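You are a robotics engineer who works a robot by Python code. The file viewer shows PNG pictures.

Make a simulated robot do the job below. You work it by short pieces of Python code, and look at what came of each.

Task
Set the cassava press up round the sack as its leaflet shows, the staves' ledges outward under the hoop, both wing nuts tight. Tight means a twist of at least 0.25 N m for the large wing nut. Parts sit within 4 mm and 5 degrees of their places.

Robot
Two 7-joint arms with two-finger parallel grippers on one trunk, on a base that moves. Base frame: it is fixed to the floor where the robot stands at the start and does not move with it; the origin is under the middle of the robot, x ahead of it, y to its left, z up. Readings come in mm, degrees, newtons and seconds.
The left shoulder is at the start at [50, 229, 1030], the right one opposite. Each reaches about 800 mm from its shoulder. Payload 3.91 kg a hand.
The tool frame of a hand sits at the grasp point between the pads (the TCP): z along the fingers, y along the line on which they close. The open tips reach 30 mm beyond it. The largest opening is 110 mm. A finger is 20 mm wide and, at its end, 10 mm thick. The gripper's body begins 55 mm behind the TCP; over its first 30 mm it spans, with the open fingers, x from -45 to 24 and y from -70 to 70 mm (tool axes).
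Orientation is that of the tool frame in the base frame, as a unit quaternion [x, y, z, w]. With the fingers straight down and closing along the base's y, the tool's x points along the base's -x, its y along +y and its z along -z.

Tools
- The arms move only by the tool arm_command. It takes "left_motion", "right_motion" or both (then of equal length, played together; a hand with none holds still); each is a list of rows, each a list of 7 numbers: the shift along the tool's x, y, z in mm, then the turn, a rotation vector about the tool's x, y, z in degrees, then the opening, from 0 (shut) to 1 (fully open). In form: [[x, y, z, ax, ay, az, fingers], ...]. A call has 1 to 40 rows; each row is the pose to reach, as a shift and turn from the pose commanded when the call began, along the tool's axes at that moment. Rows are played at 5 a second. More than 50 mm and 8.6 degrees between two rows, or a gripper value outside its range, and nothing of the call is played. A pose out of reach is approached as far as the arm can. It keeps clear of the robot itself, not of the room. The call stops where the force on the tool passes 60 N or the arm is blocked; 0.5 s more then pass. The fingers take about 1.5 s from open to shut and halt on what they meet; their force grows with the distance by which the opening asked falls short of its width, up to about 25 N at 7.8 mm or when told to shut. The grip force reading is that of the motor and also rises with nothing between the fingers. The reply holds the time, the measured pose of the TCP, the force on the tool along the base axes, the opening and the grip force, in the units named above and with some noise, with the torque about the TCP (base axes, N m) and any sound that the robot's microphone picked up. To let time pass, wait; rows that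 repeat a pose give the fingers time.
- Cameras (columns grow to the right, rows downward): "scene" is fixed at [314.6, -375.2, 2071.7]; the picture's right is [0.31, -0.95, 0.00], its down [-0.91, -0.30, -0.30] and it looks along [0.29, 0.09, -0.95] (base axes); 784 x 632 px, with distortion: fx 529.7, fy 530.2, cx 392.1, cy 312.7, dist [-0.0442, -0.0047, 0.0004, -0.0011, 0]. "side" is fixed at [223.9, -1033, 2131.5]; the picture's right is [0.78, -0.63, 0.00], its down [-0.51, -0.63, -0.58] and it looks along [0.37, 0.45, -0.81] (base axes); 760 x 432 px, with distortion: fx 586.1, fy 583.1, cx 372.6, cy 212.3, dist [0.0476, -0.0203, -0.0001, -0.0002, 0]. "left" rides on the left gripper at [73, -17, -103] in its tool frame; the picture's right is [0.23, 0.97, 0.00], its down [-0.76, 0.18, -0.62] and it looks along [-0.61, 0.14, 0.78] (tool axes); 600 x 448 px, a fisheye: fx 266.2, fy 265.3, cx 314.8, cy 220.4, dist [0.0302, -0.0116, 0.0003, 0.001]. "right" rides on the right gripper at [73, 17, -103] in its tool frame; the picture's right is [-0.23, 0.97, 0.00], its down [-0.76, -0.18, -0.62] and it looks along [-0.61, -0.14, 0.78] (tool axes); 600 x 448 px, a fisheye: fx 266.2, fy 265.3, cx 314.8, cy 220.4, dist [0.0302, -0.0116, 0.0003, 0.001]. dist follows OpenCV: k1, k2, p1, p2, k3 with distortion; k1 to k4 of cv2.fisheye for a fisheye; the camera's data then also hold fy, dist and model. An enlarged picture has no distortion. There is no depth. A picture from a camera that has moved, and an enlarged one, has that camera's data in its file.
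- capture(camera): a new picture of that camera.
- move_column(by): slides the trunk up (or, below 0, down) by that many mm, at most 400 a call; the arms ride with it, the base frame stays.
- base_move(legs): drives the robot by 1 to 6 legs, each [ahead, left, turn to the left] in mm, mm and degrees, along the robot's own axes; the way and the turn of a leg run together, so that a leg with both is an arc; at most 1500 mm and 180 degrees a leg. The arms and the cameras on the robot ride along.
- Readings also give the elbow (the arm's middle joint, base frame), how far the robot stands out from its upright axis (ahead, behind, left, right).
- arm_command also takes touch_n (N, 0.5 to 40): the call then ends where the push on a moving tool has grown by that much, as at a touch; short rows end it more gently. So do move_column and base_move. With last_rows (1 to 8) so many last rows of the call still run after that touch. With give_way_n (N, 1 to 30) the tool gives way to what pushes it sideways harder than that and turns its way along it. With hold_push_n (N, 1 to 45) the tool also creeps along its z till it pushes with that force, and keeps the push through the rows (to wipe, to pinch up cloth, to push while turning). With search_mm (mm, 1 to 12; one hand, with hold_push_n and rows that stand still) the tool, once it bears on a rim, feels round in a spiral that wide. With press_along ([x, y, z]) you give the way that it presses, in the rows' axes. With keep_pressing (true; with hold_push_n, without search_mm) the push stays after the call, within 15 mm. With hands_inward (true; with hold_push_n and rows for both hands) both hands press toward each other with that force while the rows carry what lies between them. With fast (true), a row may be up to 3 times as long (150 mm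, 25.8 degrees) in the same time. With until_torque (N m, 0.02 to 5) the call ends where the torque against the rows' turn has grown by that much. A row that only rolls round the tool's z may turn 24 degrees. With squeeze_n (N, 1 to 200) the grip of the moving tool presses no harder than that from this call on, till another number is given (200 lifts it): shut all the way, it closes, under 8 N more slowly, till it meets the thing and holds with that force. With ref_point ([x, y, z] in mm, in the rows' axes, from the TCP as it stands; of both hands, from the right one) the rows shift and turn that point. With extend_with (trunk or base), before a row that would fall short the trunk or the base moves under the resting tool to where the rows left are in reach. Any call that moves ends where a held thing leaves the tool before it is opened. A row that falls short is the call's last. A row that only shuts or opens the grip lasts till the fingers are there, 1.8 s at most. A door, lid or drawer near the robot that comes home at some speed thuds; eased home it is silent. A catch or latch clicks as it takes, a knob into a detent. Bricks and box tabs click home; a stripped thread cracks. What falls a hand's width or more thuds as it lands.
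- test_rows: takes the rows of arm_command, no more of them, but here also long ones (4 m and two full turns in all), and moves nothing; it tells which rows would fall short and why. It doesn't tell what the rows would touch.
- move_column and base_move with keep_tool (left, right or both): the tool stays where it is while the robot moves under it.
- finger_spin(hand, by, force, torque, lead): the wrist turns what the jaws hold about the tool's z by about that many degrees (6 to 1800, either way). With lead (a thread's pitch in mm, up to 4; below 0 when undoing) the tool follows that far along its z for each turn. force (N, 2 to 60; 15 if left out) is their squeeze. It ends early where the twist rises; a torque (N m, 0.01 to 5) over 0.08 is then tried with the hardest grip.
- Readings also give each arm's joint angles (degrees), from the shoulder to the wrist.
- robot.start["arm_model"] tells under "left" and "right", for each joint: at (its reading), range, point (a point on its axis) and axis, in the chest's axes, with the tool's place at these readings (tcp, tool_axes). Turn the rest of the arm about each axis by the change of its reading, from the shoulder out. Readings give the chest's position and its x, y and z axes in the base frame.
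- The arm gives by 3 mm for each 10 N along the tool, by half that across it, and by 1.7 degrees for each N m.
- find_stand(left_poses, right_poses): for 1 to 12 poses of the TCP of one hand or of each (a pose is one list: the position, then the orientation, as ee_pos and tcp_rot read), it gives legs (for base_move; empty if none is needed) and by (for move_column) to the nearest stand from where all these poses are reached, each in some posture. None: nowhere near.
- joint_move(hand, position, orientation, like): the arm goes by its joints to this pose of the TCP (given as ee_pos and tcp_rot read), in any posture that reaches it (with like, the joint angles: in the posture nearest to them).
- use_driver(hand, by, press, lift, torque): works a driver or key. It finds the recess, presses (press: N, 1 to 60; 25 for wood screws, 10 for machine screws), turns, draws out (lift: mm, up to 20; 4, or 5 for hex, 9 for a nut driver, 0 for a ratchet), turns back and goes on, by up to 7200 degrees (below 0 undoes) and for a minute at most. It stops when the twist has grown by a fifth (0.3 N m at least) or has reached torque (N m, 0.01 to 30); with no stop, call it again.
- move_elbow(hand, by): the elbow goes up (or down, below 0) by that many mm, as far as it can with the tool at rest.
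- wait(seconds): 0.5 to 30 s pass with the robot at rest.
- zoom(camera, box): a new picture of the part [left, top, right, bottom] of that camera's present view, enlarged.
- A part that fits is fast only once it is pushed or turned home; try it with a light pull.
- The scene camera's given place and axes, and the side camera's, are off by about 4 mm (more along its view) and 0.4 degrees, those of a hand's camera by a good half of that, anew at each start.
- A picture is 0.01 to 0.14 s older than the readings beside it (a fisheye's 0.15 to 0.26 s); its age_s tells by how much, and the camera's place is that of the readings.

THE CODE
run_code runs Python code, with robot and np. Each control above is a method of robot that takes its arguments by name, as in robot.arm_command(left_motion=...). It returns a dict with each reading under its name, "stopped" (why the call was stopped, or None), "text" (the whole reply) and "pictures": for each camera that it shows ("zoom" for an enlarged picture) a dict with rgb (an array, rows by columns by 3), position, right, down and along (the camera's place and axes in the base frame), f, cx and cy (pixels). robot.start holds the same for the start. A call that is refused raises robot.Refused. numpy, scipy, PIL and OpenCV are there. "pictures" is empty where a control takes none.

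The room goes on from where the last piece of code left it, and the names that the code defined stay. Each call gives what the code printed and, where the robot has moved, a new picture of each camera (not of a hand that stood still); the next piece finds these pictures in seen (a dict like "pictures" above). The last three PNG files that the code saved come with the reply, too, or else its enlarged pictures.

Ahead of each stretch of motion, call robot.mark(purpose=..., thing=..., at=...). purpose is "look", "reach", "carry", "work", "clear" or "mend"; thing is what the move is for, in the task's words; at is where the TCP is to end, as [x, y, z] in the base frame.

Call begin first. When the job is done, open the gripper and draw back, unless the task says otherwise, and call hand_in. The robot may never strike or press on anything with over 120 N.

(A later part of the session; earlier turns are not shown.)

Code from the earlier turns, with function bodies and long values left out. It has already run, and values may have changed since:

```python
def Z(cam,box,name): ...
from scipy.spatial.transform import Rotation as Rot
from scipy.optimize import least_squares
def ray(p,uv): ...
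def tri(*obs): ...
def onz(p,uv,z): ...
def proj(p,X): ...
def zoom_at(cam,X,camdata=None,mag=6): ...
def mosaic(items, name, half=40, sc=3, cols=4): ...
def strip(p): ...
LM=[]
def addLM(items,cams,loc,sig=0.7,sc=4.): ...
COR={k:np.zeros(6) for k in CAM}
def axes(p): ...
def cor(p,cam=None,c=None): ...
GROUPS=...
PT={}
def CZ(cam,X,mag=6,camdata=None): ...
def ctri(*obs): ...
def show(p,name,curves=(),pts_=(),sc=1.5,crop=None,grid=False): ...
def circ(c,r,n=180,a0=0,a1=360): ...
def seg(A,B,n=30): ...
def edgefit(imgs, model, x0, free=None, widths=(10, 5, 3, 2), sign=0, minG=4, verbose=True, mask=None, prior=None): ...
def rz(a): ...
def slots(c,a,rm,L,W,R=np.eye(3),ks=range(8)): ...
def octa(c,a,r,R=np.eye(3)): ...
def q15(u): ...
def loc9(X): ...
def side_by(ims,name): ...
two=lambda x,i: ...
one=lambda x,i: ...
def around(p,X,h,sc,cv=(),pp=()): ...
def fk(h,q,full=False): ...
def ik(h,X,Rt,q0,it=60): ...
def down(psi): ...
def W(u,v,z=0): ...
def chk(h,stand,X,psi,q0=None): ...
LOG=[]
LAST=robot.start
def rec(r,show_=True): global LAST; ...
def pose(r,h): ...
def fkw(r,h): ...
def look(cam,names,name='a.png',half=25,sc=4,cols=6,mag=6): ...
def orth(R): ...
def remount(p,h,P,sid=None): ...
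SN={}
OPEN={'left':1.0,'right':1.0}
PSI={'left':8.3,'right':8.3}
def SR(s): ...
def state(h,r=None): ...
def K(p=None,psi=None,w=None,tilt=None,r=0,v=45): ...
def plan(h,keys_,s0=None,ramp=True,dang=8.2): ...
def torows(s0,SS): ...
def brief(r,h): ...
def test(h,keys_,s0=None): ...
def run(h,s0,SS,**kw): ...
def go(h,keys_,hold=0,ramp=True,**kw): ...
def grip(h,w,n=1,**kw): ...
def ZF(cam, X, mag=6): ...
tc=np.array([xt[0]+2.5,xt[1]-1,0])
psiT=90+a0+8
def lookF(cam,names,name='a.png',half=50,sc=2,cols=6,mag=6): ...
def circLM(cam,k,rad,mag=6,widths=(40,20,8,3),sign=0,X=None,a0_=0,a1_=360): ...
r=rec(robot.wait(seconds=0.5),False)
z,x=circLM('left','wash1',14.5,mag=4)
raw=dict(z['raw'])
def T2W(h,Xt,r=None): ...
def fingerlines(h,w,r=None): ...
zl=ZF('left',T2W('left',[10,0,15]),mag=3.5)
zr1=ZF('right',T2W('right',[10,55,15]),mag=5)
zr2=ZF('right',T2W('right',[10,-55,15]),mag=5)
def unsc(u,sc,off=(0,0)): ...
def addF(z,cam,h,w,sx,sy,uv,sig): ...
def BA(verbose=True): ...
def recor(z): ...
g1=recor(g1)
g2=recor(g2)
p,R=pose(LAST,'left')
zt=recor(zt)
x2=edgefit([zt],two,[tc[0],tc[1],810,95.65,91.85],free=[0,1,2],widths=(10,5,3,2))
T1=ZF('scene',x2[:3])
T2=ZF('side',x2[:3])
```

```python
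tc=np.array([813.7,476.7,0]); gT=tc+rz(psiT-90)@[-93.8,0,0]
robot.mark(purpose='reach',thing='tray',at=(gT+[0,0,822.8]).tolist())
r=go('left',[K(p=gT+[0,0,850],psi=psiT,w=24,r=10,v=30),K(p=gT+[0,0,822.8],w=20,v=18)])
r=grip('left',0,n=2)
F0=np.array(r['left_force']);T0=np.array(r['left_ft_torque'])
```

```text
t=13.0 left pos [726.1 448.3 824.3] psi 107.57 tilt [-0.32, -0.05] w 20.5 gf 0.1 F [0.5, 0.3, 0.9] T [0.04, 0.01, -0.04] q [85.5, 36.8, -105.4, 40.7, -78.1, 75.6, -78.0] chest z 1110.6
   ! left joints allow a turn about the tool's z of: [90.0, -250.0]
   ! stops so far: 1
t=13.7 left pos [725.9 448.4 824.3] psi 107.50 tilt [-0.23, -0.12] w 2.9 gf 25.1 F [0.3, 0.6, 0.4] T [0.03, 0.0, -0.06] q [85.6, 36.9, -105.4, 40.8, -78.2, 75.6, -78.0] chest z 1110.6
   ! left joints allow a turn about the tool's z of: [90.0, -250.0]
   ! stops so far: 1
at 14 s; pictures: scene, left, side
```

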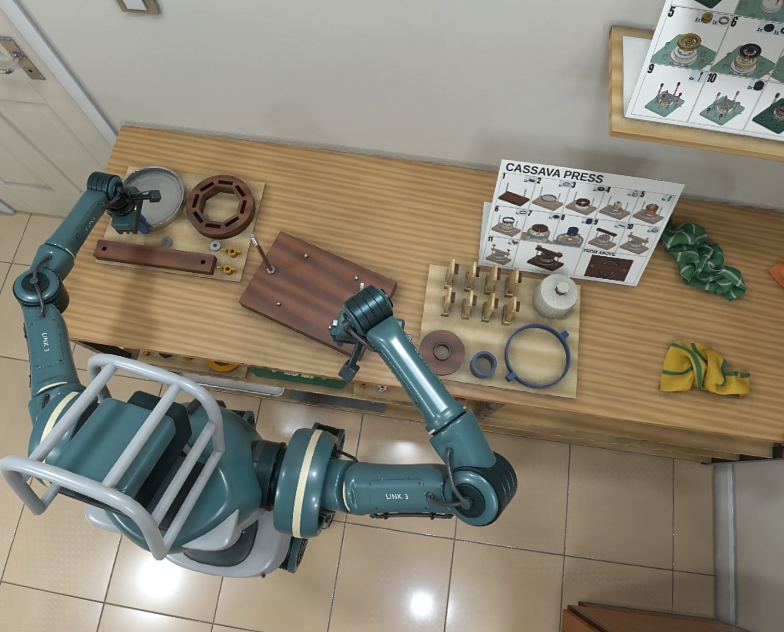

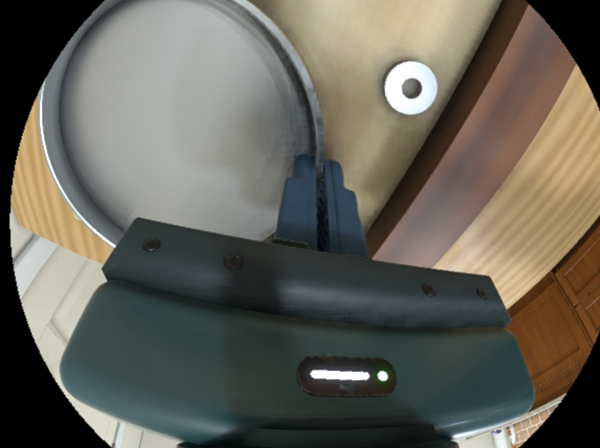

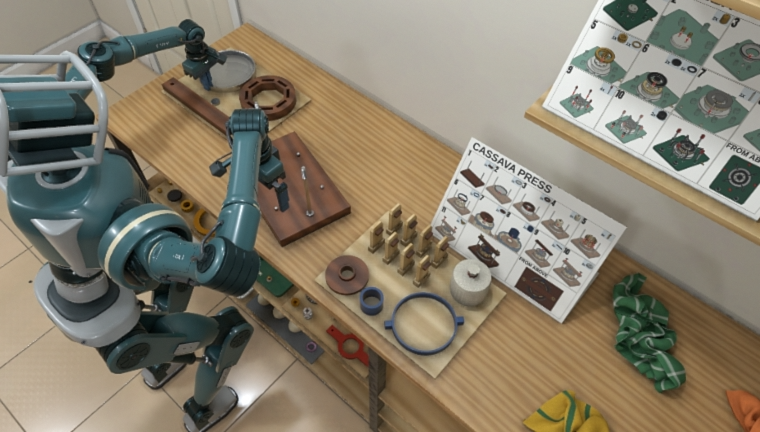

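```python
CMD={'left':np.array([725.7,448.3,824.5,107.53,-0.25,-0.1,0.]),'right':state('right',LOG[1])}
def brief(r,h):
    s=state(h,r)
    print(f"t={r['time']} {h} pos {s[:3]} psi {s[3]:.2f} tilt {np.round(s[4:6],2).tolist()} err {np.round((s-CMD[h])[:6],1).tolist()} w {r[h+'_width']} gf {r[h+'_grasp_force']} F {r[h+'_force']} T {r[h+'_ft_torque']} q {r[h+'_joint angles']} cz {r['chest position'][2]}")
    known=('time','left_','right_','trunk travel','robot x','stands out','chest ','stops so far','left joints allow','right joints allow')
    for ln in r['text'].split('\n'):
        if not ln.startswith(known): print('   !',ln)
def run(h,s0,SS,**kw):
    r=robot.arm_command(**{h+'_motion':torows(s0,SS)},**kw); rec(r,False)
    OPEN[h]=float(SS[-1][6])
    if not r['stopped'] and not any(k in kw for k in('hold_push_n','give_way_n')) and 'measured one' not in r['text']:
        CMD[h]=SS[-1].copy(); PSI[h]=SS[-1][3]
    else:
        i=np.argmin(np.linalg.norm(SS[:,:3]-r[h+'_ee_pos'],axis=1)); PSI[h]=SS[i][3]; CMD[h]=state(h); print('   (cmd reset)',r['stopped'])
    brief(r,h); return r
def go(h,keys_,hold=0,ramp=True,**kw):
    s0,SS=plan(h,keys_,s0=CMD[h].copy(),ramp=ramp)
    if hold: SS=np.vstack([SS]+[SS[-1]]*hold)
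    return run(h,s0,SS,**kw)
def grip(h,w,n=1,**kw):
    s0=CMD[h].copy();s=s0.copy();s[6]=w/110.
    return run(h,s0,np.array([s]*n),**kw)
def test(h,keys_):
    s0,SS=plan(h,keys_,CMD[h].copy()); rows=torows(s0,SS); print(len(rows),'rows')
    if len(rows)>40: rows=rows[::-1][::2][::-1]
    print(robot.test_rows(**{h+'_motion':rows})['text'])
C0=np.mean([PT[k] for k in('pinFL','pinFR','pinNL','pinNR')],0); dR=PT['rodL_top']-PT['rodR_top']
aB=np.degrees(np.arctan2(dR[1],dR[0]))-90; C0[2]=0; print(C0,aB,(PT['rodL_top']+PT['rodR_top'])/2)
pT=C0+rz(aB)@[-93.8,0,0]
robot.mark(purpose='carry',thing='tray',at=(pT+[0,0,851]).tolist())
r=go('left',[K(p=CMD['left'][:3]+[0,0,25],v=15,r=10),K(p=CMD['left'][:3]+[-10,-10,85],v=35)],hold=2)
def tcirc(x,r,n=180,a0_=0,a1_=360,dz=0):
    R=Rot.from_rotvec(np.radians([x[3],x[4],0])).as_matrix()
    return (circ([0,0,dz],r,n,a0_,a1_))@R.T+x[:3]
tray_m=lambda x,i:[tcirc(x,95.65),tcirc(x,91.85)]
p,R=pose(LAST,'left'); xg=p+rz(psiT-90)@[93.8,0,-16]
zt=ZF('left',xg,2);T1=ZF('scene',xg);T2=ZF('side',xg)
x2=edgefit([zt,T1,T2],tray_m,[*xg,0,0],widths=(14,8,4,2))
side_by([show(zt,None,tray_m(x2,0),sc=1.2),show(T2,None,tray_m(x2,0),sc=1.2)],'a.png')
```

```text
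[695.8 -60.2   0. ] -7.318962600656491 [ 695.7  -60.2 1015.4]
t=15.2 left pos [714.  440.5 909.6] psi 107.57 tilt [-0.01, 0.57] err [-1.7, 2.2, 0.1, 0.0, -0.0, 0.6] w 3.9 gf 25.4 F [0.5, -0.4, -4.8] T [-0.16, 0.35, -0.02] q [96.4, 42.1, -107.3, 52.3, -78.2, 83.3, -72.0] cz 1112.6
fit [803.14, 470.32, 885.98, -0.88, 3.94] n 734 inl 0.74 med 0.56
at 15 s; pictures: scene, left, side, a.png
```

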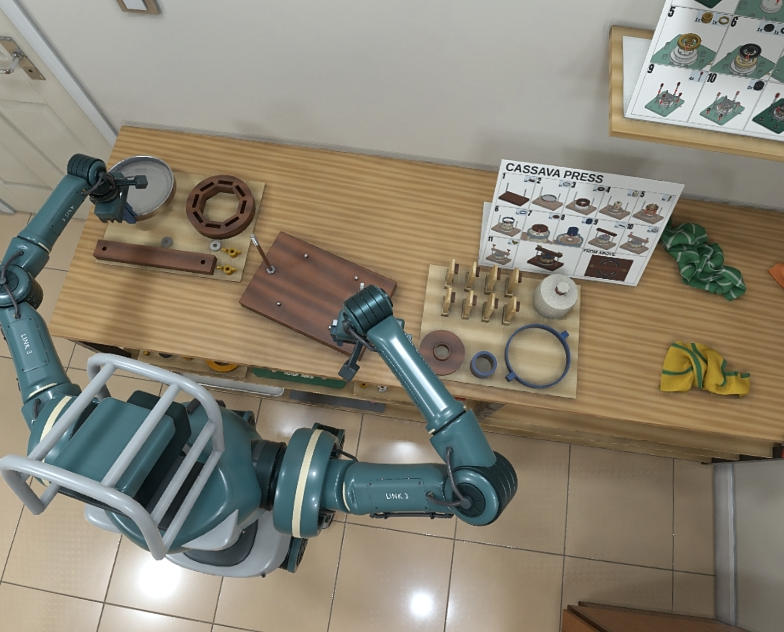

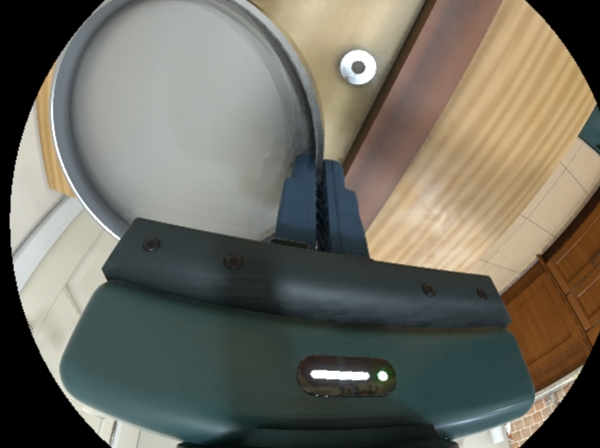

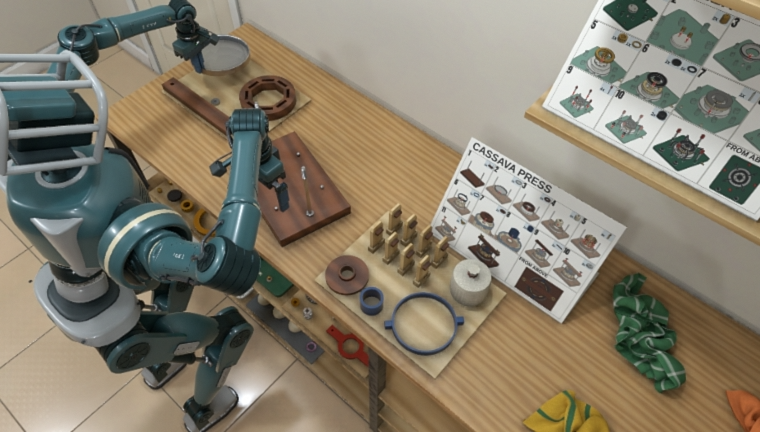

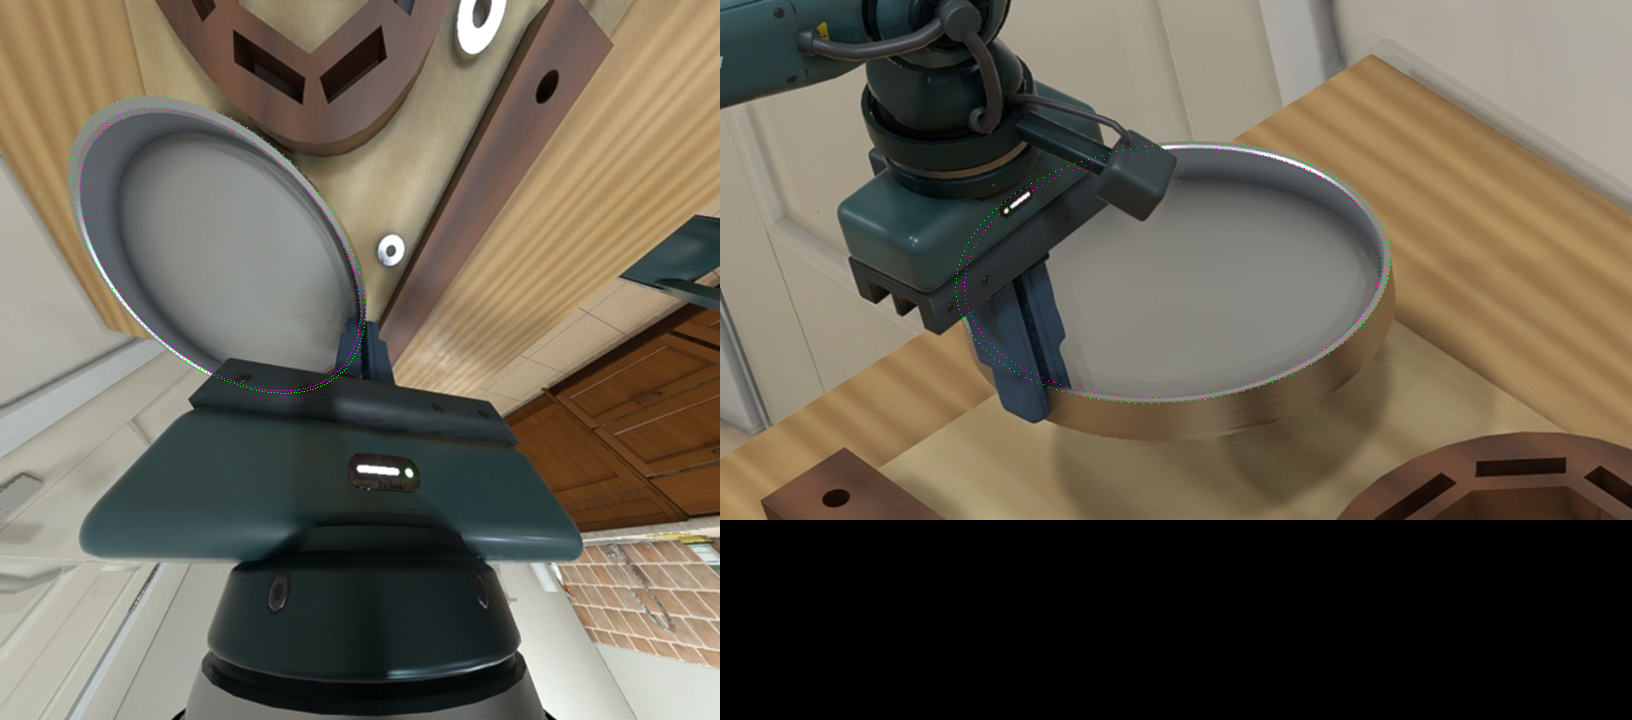

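```python
def intool(h,x):
    p,R=pose(LAST,h); Rw=Rot.from_rotvec(np.radians([x[3],x[4],0])).as_matrix()
    return R.T@(x[:3]-p), np.degrees(R.T@Rw[:,2])[:2]
x2=edgefit([zt],tray_m,x2,widths=(4,2)); print(intool('left',x2))
r=rec(robot.wait(seconds=1.0),False); brief(r,'left')
zt=ZF('left',xg,2);x3=edgefit([zt],tray_m,x2,widths=(8,4,2)); print(intool('left',x3))
```

```text
fit [802.38, 470.74, 886.52, -1.24, 3.39] n 264 inl 0.73 med 0.48
(array([ -2.1, -93.6,  22.2]), array([-0.3, -3.1]))
t=16.2 left pos [713.9 440.6 908.9] psi 107.57 tilt [0.11, 0.34] err [-1.8, 2.3, -0.6, 0.0, 0.1, 0.3] w 3.9 gf 24.8 F [-0.7, -0.2, -4.2] T [-0.11, 0.37, 0.0] q [96.5, 42.5, -107.3, 53.0, -78.4, 83.0, -71.6] cz 1112.6
fit [801.59, 470.97, 887.16, -1.72, 3.4] n 262 inl 0.75 med 0.5
(array([ -2.4, -92.9,  21.3]), array([-0.8, -3.5]))
at 16 s; pictures: scene, side, 181_zoom.png
```

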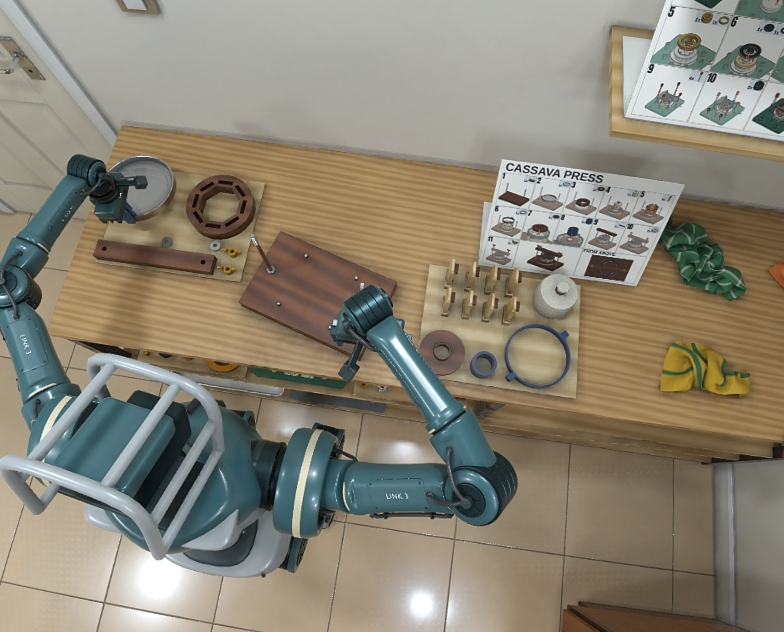

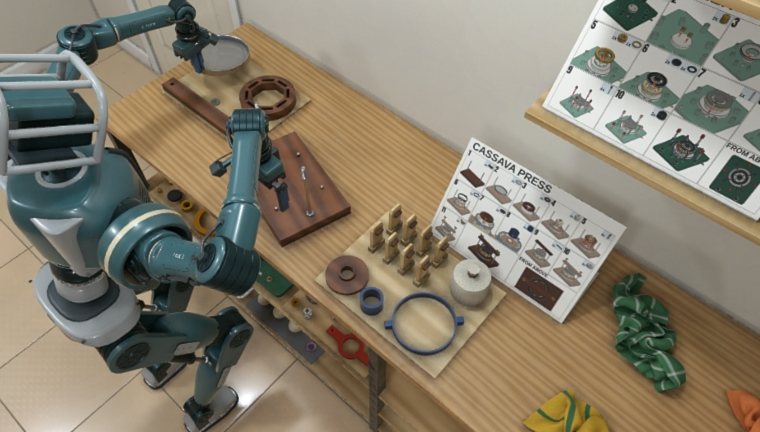

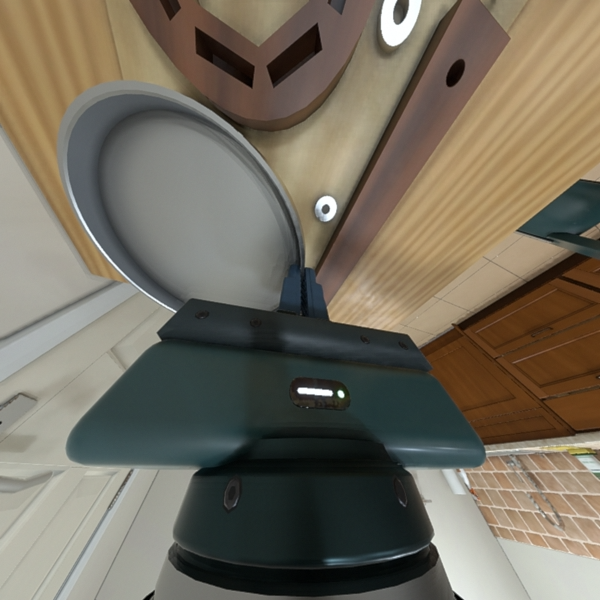

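```python
psiP=90+aB; tl=-3.5*np.array([np.cos(np.radians(psiP)),np.sin(np.radians(psiP))])
def tcp_for(cw,off,psi,tilt=(0,0)):
    R=SR(np.array([0,0,0,psi,*tilt])); return np.array(cw,float)-R@np.array(off,float)
offT=np.array([-1.0,-93.3,22.])
hov=tcp_for([*C0[:2],872],offT,psiP,tl)
kk=[K(p=[520,235,915],psi=96,r=110,v=36),K(p=[470,-25,910],psi=psiP,tilt=tl,r=95,v=36),K(p=hov,v=25)]
s0,SS=plan('left',kk,CMD['left'].copy())
for s in SS:
    c=s[:3]+SR(s)@offT; print(s[:4],c,round(np.linalg.norm(c[:2]-PT['rodL_top'][:2])-101),round(np.linalg.norm(c[:2]-PT['rodR_top'][:2])-101))
test('left',kk)
```

```text
[702.3 424.3 909.9 106.7] [791.3 452.2 887.9] 286 555
[677.8 398.9 910.6 105.3] [767.5 424.5 888.6] 254 524
[653.4 373.5 911.3 103.9] [743.7 396.8 889.3] 224 493
[628.9 348.1 911.9 102.4] [719.8 369.2 889.9] 195 464
[604.4 322.7 912.6 101. ] [695.9 341.5 890.6] 167 435
[580.5 296.9 913.3  99.5] [672.4 313.3 891.3] 142 406
[558.9 269.  913.7  98. ] [651.2 282.9 891.9] 117 377
[540.1 239.2 913.9  96.4] [632.8 250.5 892.4] 93 346
[524.3 207.7 913.9  94.7] [617.4 216.3 892.8] 71 314
[511.6 174.8 913.7  92.9] [605.1 180.6 893. ] 51 281
[502.2 140.9 913.2  91.2] [595.9 143.7 893.2] 35 247
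[495.2 106.3 912.5  89.4] [589.2 106.2 893.3] 27 212
[488.6  71.7 911.9  87.6] [582.6  68.7 893.4] 29 179
[485.   37.6 910.7  85.9] [579.1  31.8 893.1] 39 146
[491.    6.4 908.3  84.4] [585.   -1.8 891.2] 47 113
[507.7 -17.7 904.5  83.4] [601.6 -27.6 887.9] 49 82
[530.4 -32.3 900.2  82.9] [624.2 -43.1 883.9] 46 59
[554.4 -40.3 896.1  82.7] [648.2 -51.3 879.8] 40 45
[578.2 -44.8 892.2  82.7] [672.  -55.8 875.9] 35 37
[594.8 -47.8 889.4  82.7] [688.6 -58.9 873.2] 34 34
[601.9 -49.2 888.3  82.7] [695.8 -60.2 872. ] 34 34
21 rows
every row is in reach
at 16 s; pictures: scene, side
```

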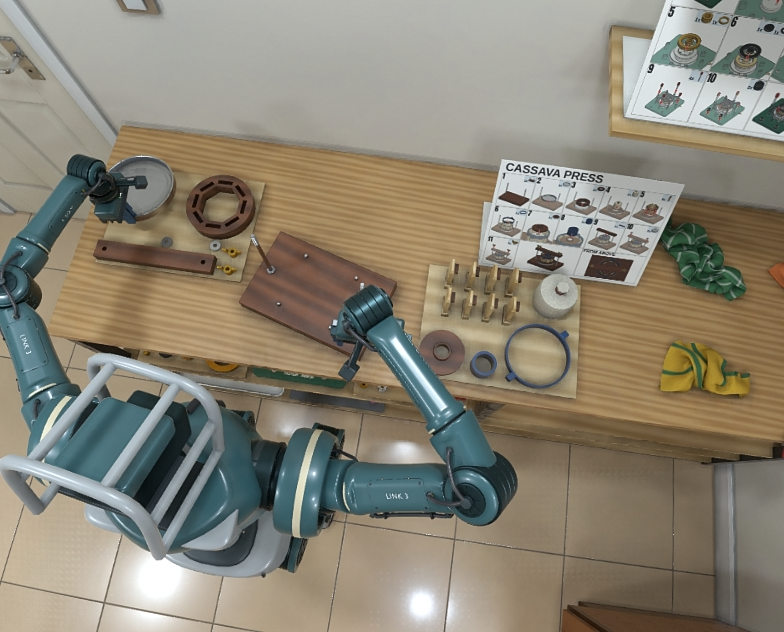

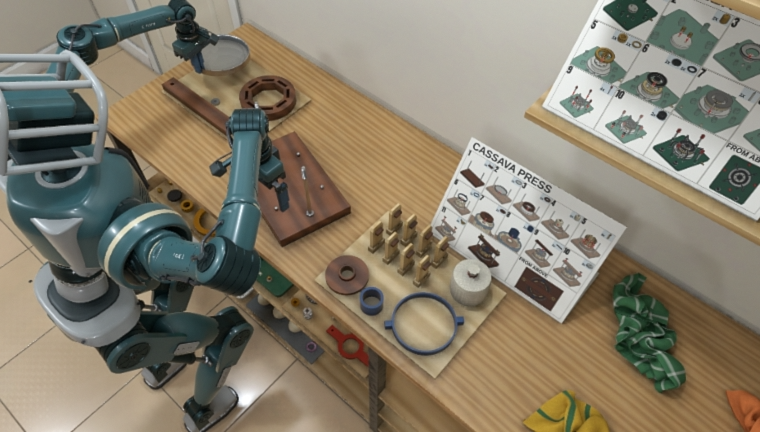

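```python
robot.mark(purpose='carry',thing='tray',at=(hov-[0,0,36]).tolist())
r=go('left',kk,hold=2)
p,R=pose(LAST,'left'); xg=p+R@offT
tray_m=lambda x,i:[tcirc(x,95.65)]
zt=ZF('left',xg,2);T1=ZF('scene',xg);T2=ZF('side',xg)
x2=edgefit([zt,T1,T2],tray_m,[*xg,0,0],widths=(6,4,2))
print(intool('left',x2), x2[:2]-C0[:2])
pp=[PT[k] for k in('pinFL','pinFR','pinNL','pinNR')]
side_by([show(T1,None,tray_m(x2,0),pp,sc=1.2),show(T2,None,tray_m(x2,0),pp,sc=1.2)],'a.png'); show(zt,'b.png',tray_m(x2,0),pp)
```

```text
t=20.9 left pos [600.8 -49.3 889.5] psi 82.78 tilt [-0.38, -3.39] err [-1.1, -0.1, 1.2, 0.1, 0.1, 0.1] w 4.9 gf 25.2 F [-0.1, 0.1, -2.8] T [0.1, 0.23, 0.02] q [97.6, 2.5, -103.5, 91.3, -85.9, 75.8, -17.8] cz 1107.3
fit [695.68, -59.75, 870.78, -0.15, -0.86] n 241 inl 0.62 med 0.75
(array([ -1.5, -94.2,  24.4]), array([-0.1, -2.5])) [-0.1  0.4]
at 21 s; pictures: scene, left, side, a.png, b.png
```

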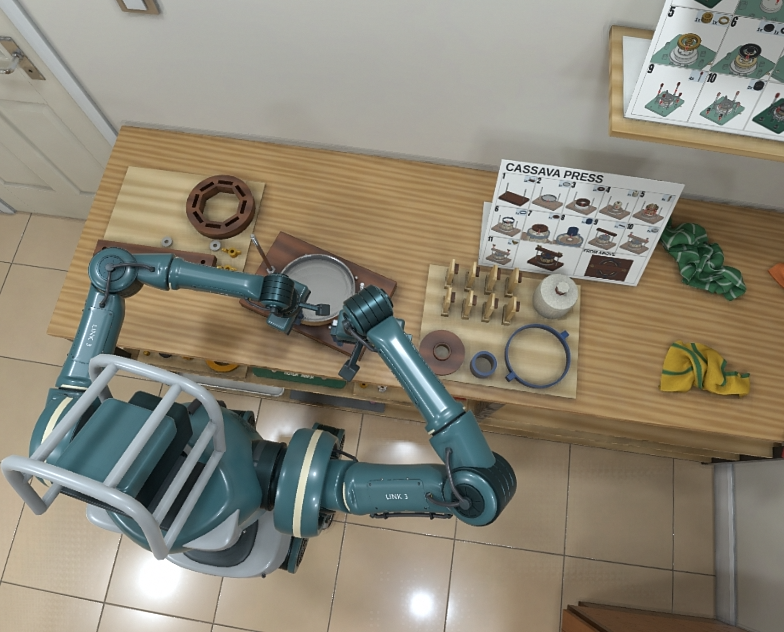

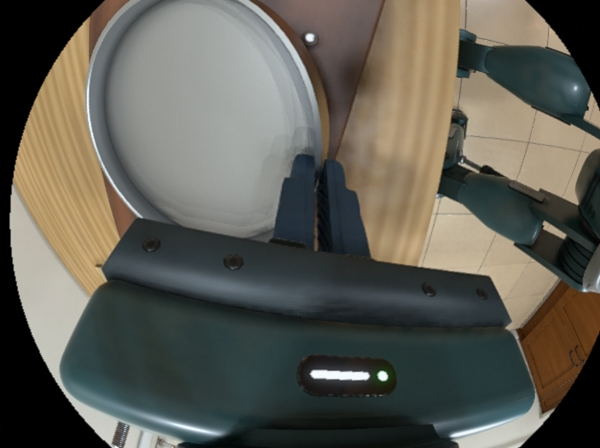

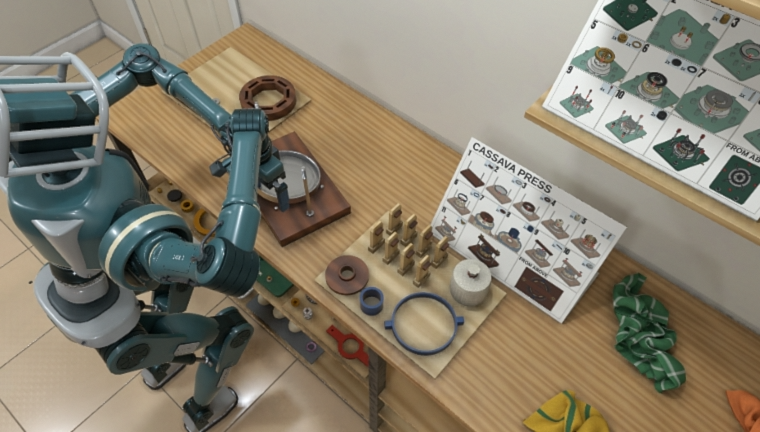

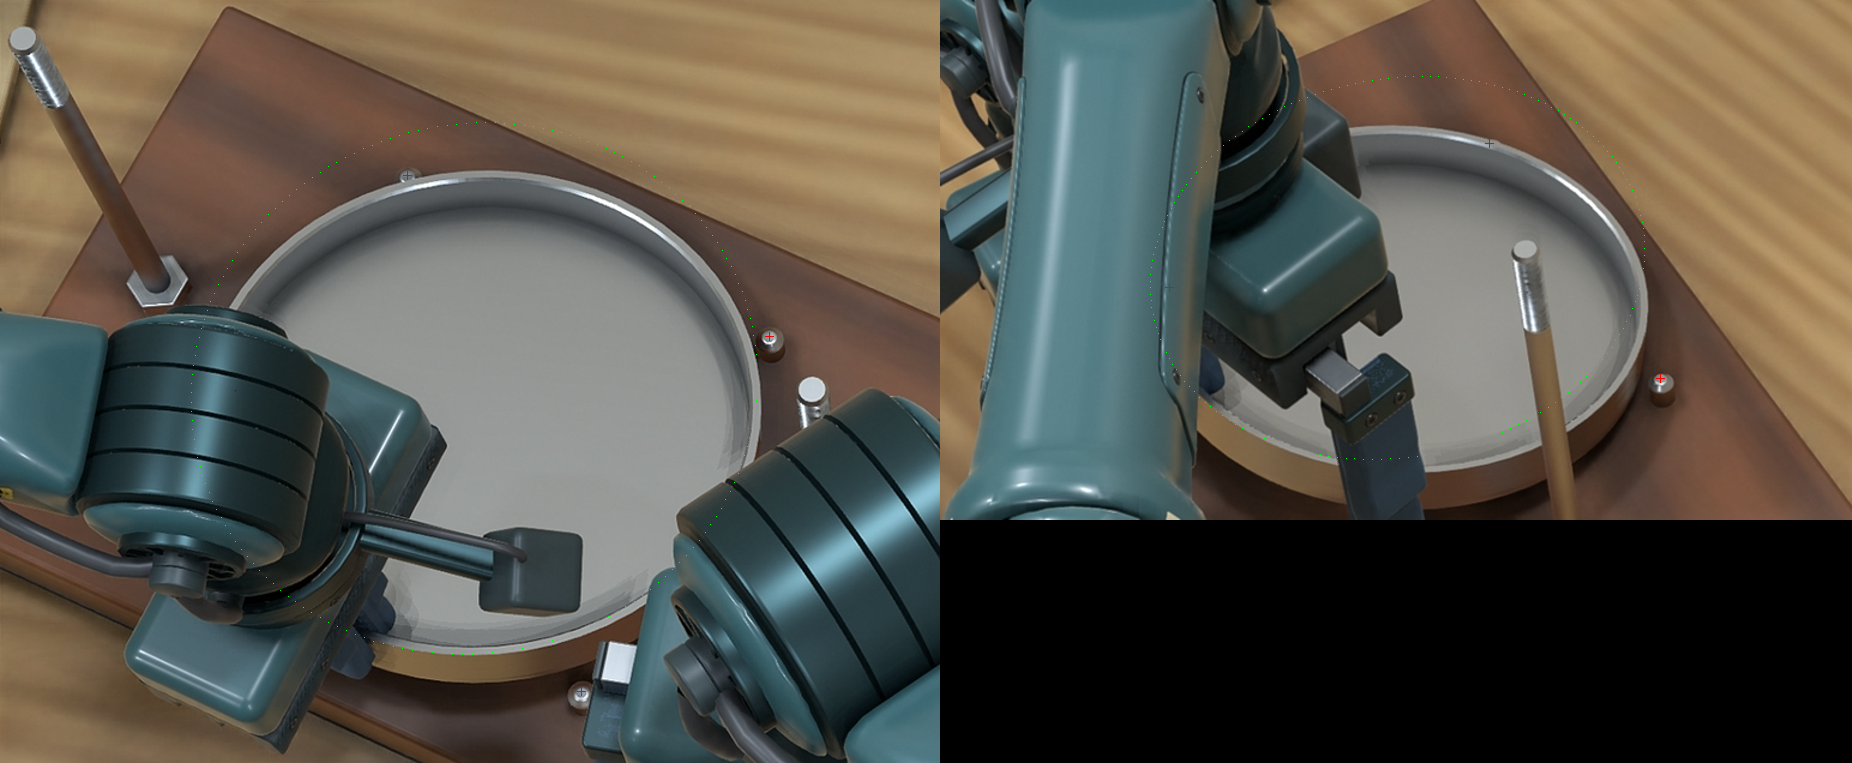

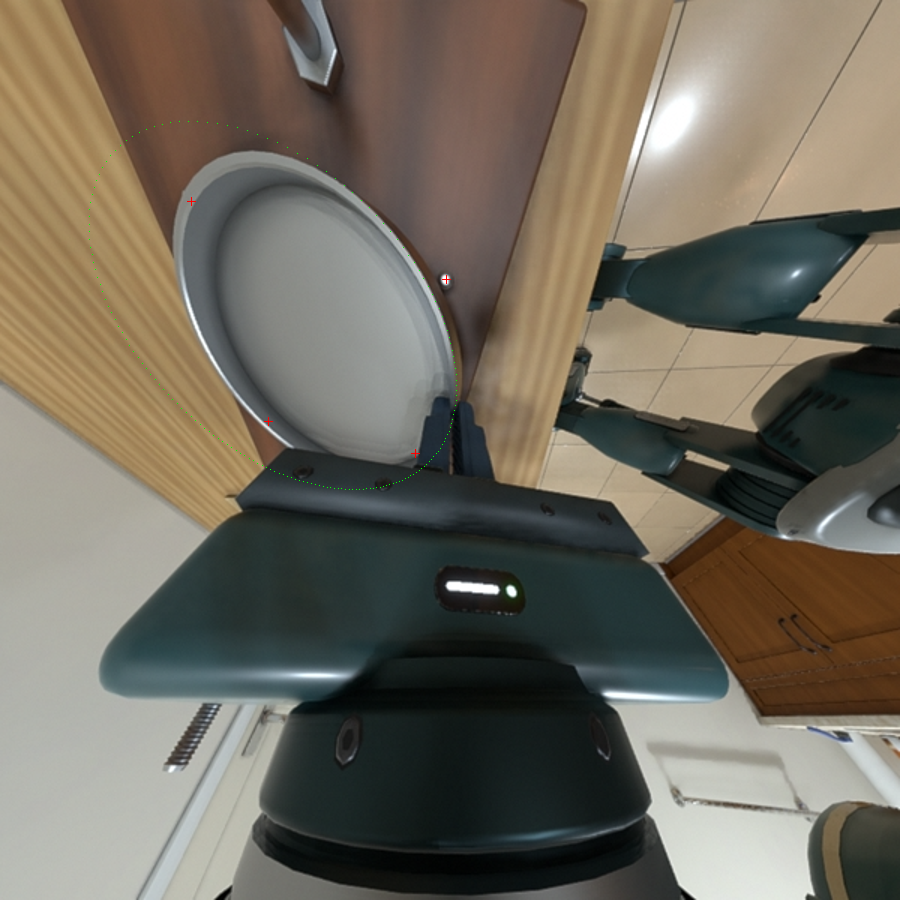

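```python
ax=np.array([np.cos(np.radians(psiP)),np.sin(np.radians(psiP))])
x2=edgefit([zt,T1,T2],tray_m,[693,-60,853,*(11*ax)],widths=(14,8,4,2))
print(intool('left',x2), rz(-aB)[:2,:2]@(x2[:2]-C0[:2]))
bot=tcirc(x2,95.65,dz=-22); print(bot[:,2].min(),bot[:,2].max())
for k in('pinFL','pinFR','pinNL','pinNR'):
    dd=np.linalg.norm(bot[:,:2]-PT[k][:2],axis=1); i=dd.argmin(); print(k,dd[i],bot[i])
side_by([show(T1,None,tray_m(x2,0)+[bot],pp,sc=1.2),show(T2,None,tray_m(x2,0)+[bot],pp,sc=1.2)],'a.png'); show(zt,'b.png',tray_m(x2,0),pp)
```

```text
fit [694.87, -59.97, 852.62, 0.33, 9.9] n 410 inl 0.92 med 0.25
(array([ -1.2, -92.3,  42.4]), array([ -1. , -13.1])) [-0.9  0.1]
814.4925289957182 847.3950163215012
pinFL 10.720478424397573 [767.3  -3.6 818. ]
pinFR 10.080270768732305 [ 751.6 -133.1  820. ]
pinNL 3.7105946777698633 [635.7  17.5 841. ]
pinNR 3.980300242037256 [ 618.9 -121.4  843.2]
at 21 s; pictures: a.png, b.png
```

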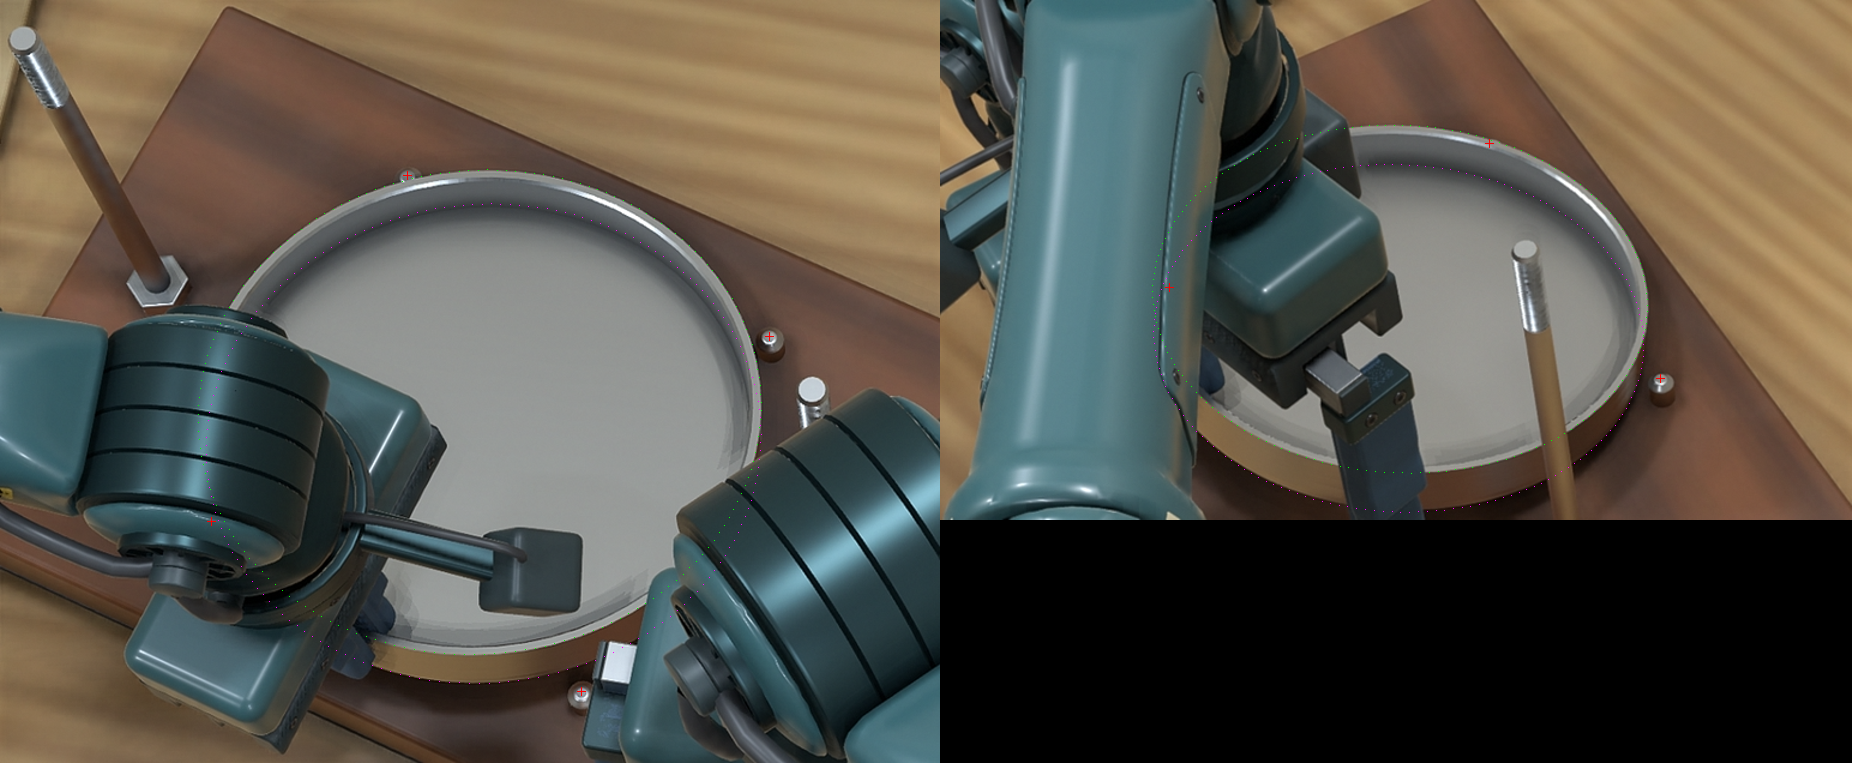

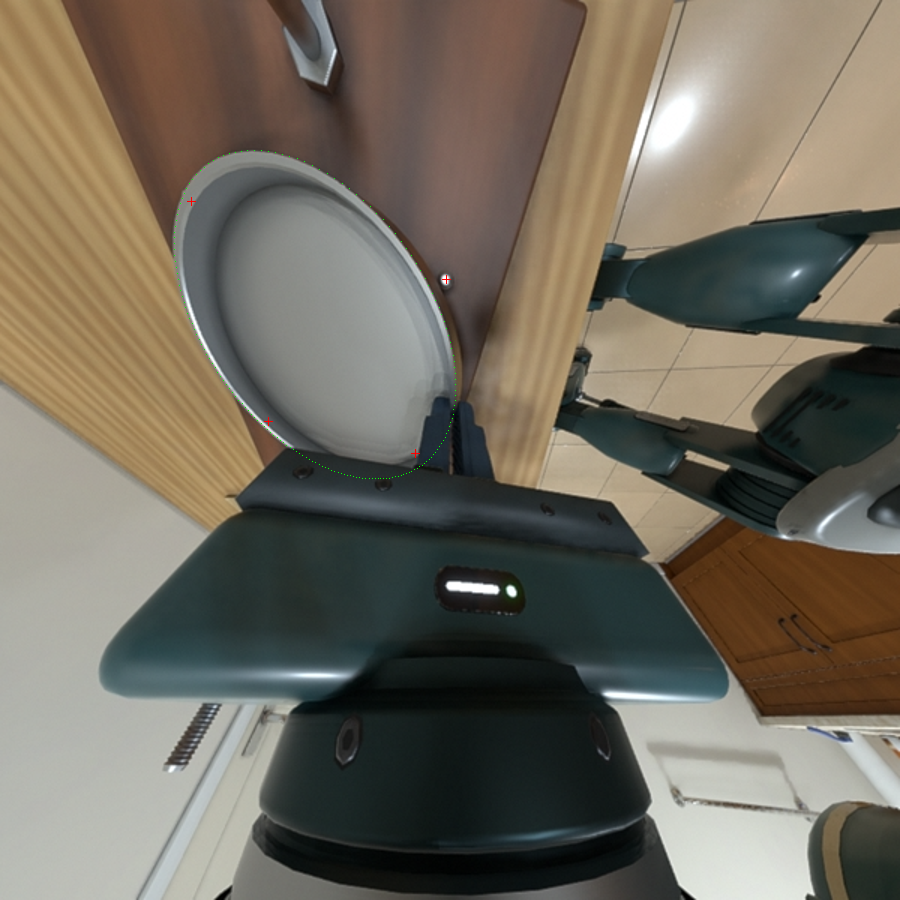

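```python
tg=C0+rz(aB)@[-93.2,0,853.5]
robot.mark(purpose='carry',thing='tray',at=tg.tolist())
r=go('left',[K(p=tg,tilt=(0,0),v=5)],ramp=False,touch_n=7)
p,R=pose(LAST,'left'); xg=np.array([C0[0],C0[1],836])
zt=ZF('left',xg,2);T1=ZF('scene',xg);T2=ZF('side',xg)
x2=edgefit([T1,T2],tray_m,[*xg,0,0],widths=(8,4,2)); print(rz(-aB)[:2,:2]@(x2[:2]-C0[:2]))
side_by([show(T1,None,tray_m(x2,0),pp,sc=1.2),show(T2,None,tray_m(x2,0),pp,sc=1.2)],'a.png')
```

```text
(cmd reset) stopped in row 7 (left hand): the force on the tool changed by as much as was asked; the commanded pose now lies on the row's line, as far along as the tool got
t=23.1 left pos [602.3 -49.4 858.5] psi 82.62 tilt [0.14, -0.33] err [0.0, 0.0, 0.0, 0.0, 0.0, 0.0] w 2.7 gf 25.0 F [-1.2, 0.3, -1.1] T [0.15, -0.02, -0.07] q [93.7, 1.3, -105.2, 87.3, -85.7, 75.1, -20.7] cz 1107.2
   ! stopped in row 7 (left hand): the force on the tool changed by as much as was asked; the commanded pose now lies on the row's line, as far along as the tool got
fit [695.95, -58.96, 836.29, 0.05, -0.12] n 267 inl 0.92 med 0.22
[0.  1.3]
at 23 s; pictures: scene, left, side, a.png
```

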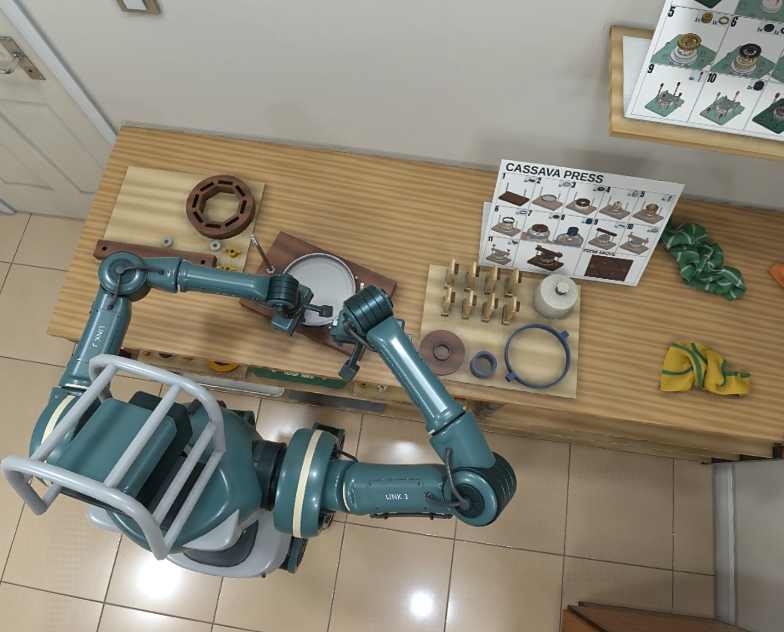

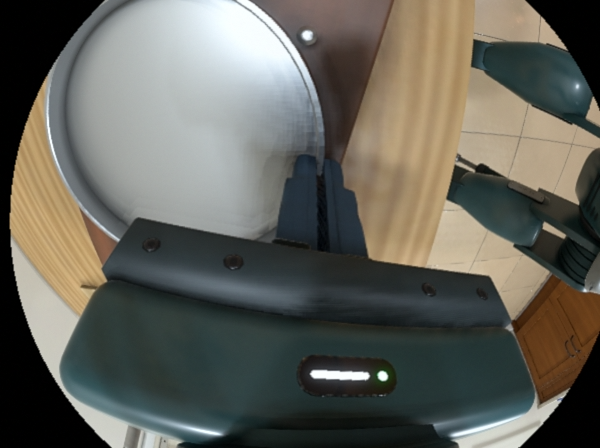

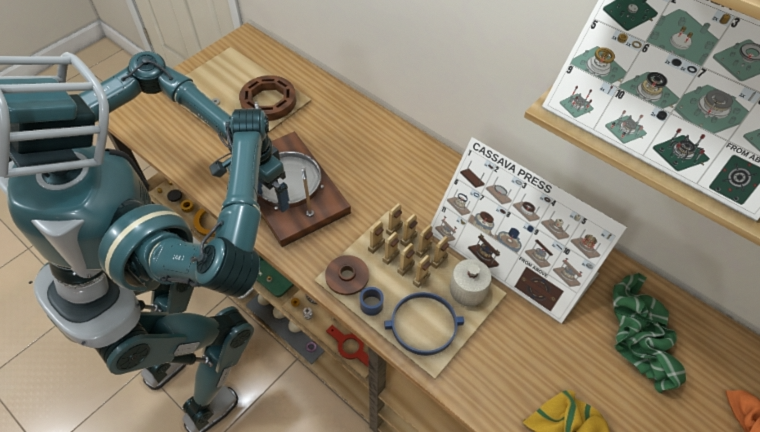

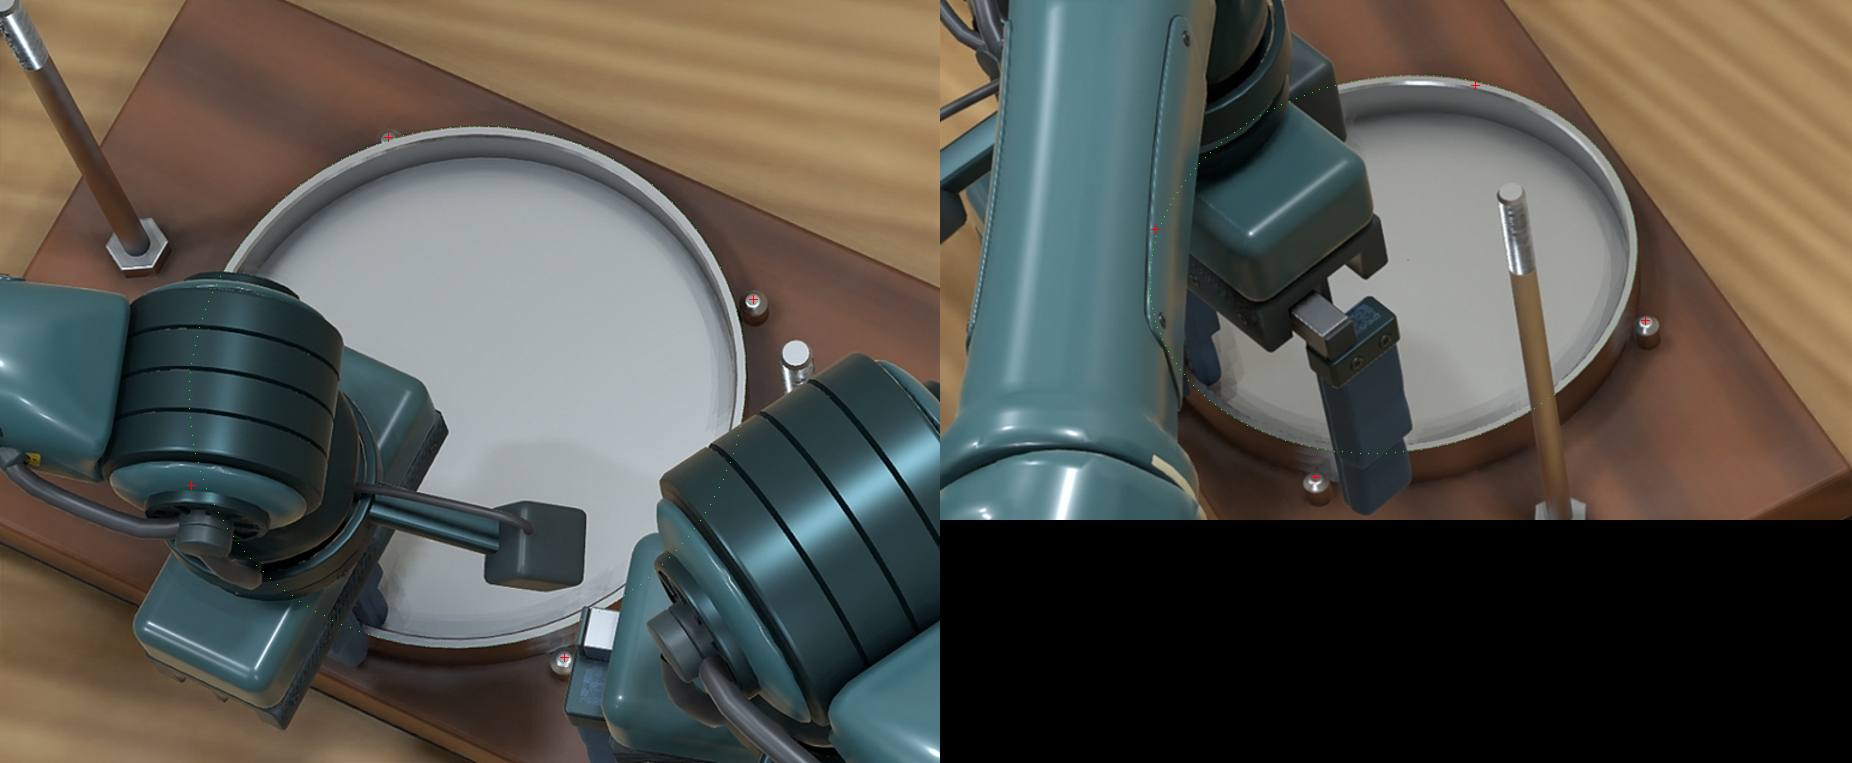

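```python
trayC=x2[:3].copy()
R1=ZF('scene',[846,277,819]);R2=ZF('side',[846,277,819])
xr=edgefit([R1,R2],lambda x,i:slots(x[:3],x[3],x[4],x[5],x[6]),[847,277,819,9.55,65.77,40.7,10.6],widths=(5,3,2),sign=1)
def gboxes(w):
    return [((-25,25),(-max(56,w/2+16),max(56,w/2+16)),(-112,-54)),((-47,-20),(-25,25),(-112,-65)),((-42,42),(-42,42),(-230,-110)),((-12,12),(-w/2-18,w/2+18),(-55,30)),((30,105),(-38,38),(-140,-88))]
def rodclear(h,s):
    R=SR(s);best=1e9
    for k in('rodL_top','rodR_top'):
        Pz=np.array([[PT[k][0],PT[k][1],z] for z in np.linspace(815,PT[k][2],41)]); L=(Pz-s[:3])@R
        for bi,b in enumerate(gboxes(s[6]*110)):
            b=np.array(b,float)
            if bi==4: b[1]=(-40,8) if h=='left' else (-8,40)
            d=np.maximum(np.maximum(b[:,0]-L,L-b[:,1]),0); best=min(best,np.linalg.norm(d,axis=1).min()-5)
    return best
def check(h,kk,held=None,hr=0,t=True):
    s0,SS=plan(h,kk,CMD[h].copy()); D=np.vstack([s0,SS]); D=np.vstack([D[:-1]*(1-f)+D[1:]*f for f in(0.33,0.66,1.0)])
    c=[rodclear(h,s) for s in D]; i=int(np.argmin(c)); print(len(SS),'rows; min rod clearance',round(c[i],1),'at',D[i][:4])
    if held is not None:
        cc=[min(np.linalg.norm((s[:3]+SR(s)@held)[:2]-PT[k][:2]) for k in('rodL_top','rodR_top'))-5-hr for s in D]; i=int(np.argmin(cc)); print('held clearance',round(cc[i],1),D[i][:4])
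    if t: test(h,kk)
    return SS
gR=np.array([xr[0],xr[1],0])+rz(xr[3])@[-70.6,0,0]; psiR=90+xr[3]; print(gR)
p0=CMD['left'][:3].copy()
kk=[K(p=p0,w=16),K(p=p0+[0,0,45],w=22,r=30,v=30),K(p=[590,200,915],psi=92,w=45,r=110),K(p=gR+[0,0,890],psi=psiR,w=54,r=25),K(p=gR+[0,0,868],v=25)]
SS=check('left',kk)
```

```text
fit [846.98, 277.22, 819.51, 9.55, 65.85, 40.78, 10.61] n 537 inl 1.0 med 0.24
[777.4 265.5   0. ]
14 rows; min rod clearance 36.2 at [636.1 203.5 908.4  93.4]
14 rows
every row is in reach
at 23 s; pictures: scene, side, 195_zoom.png, 196_zoom.png
```

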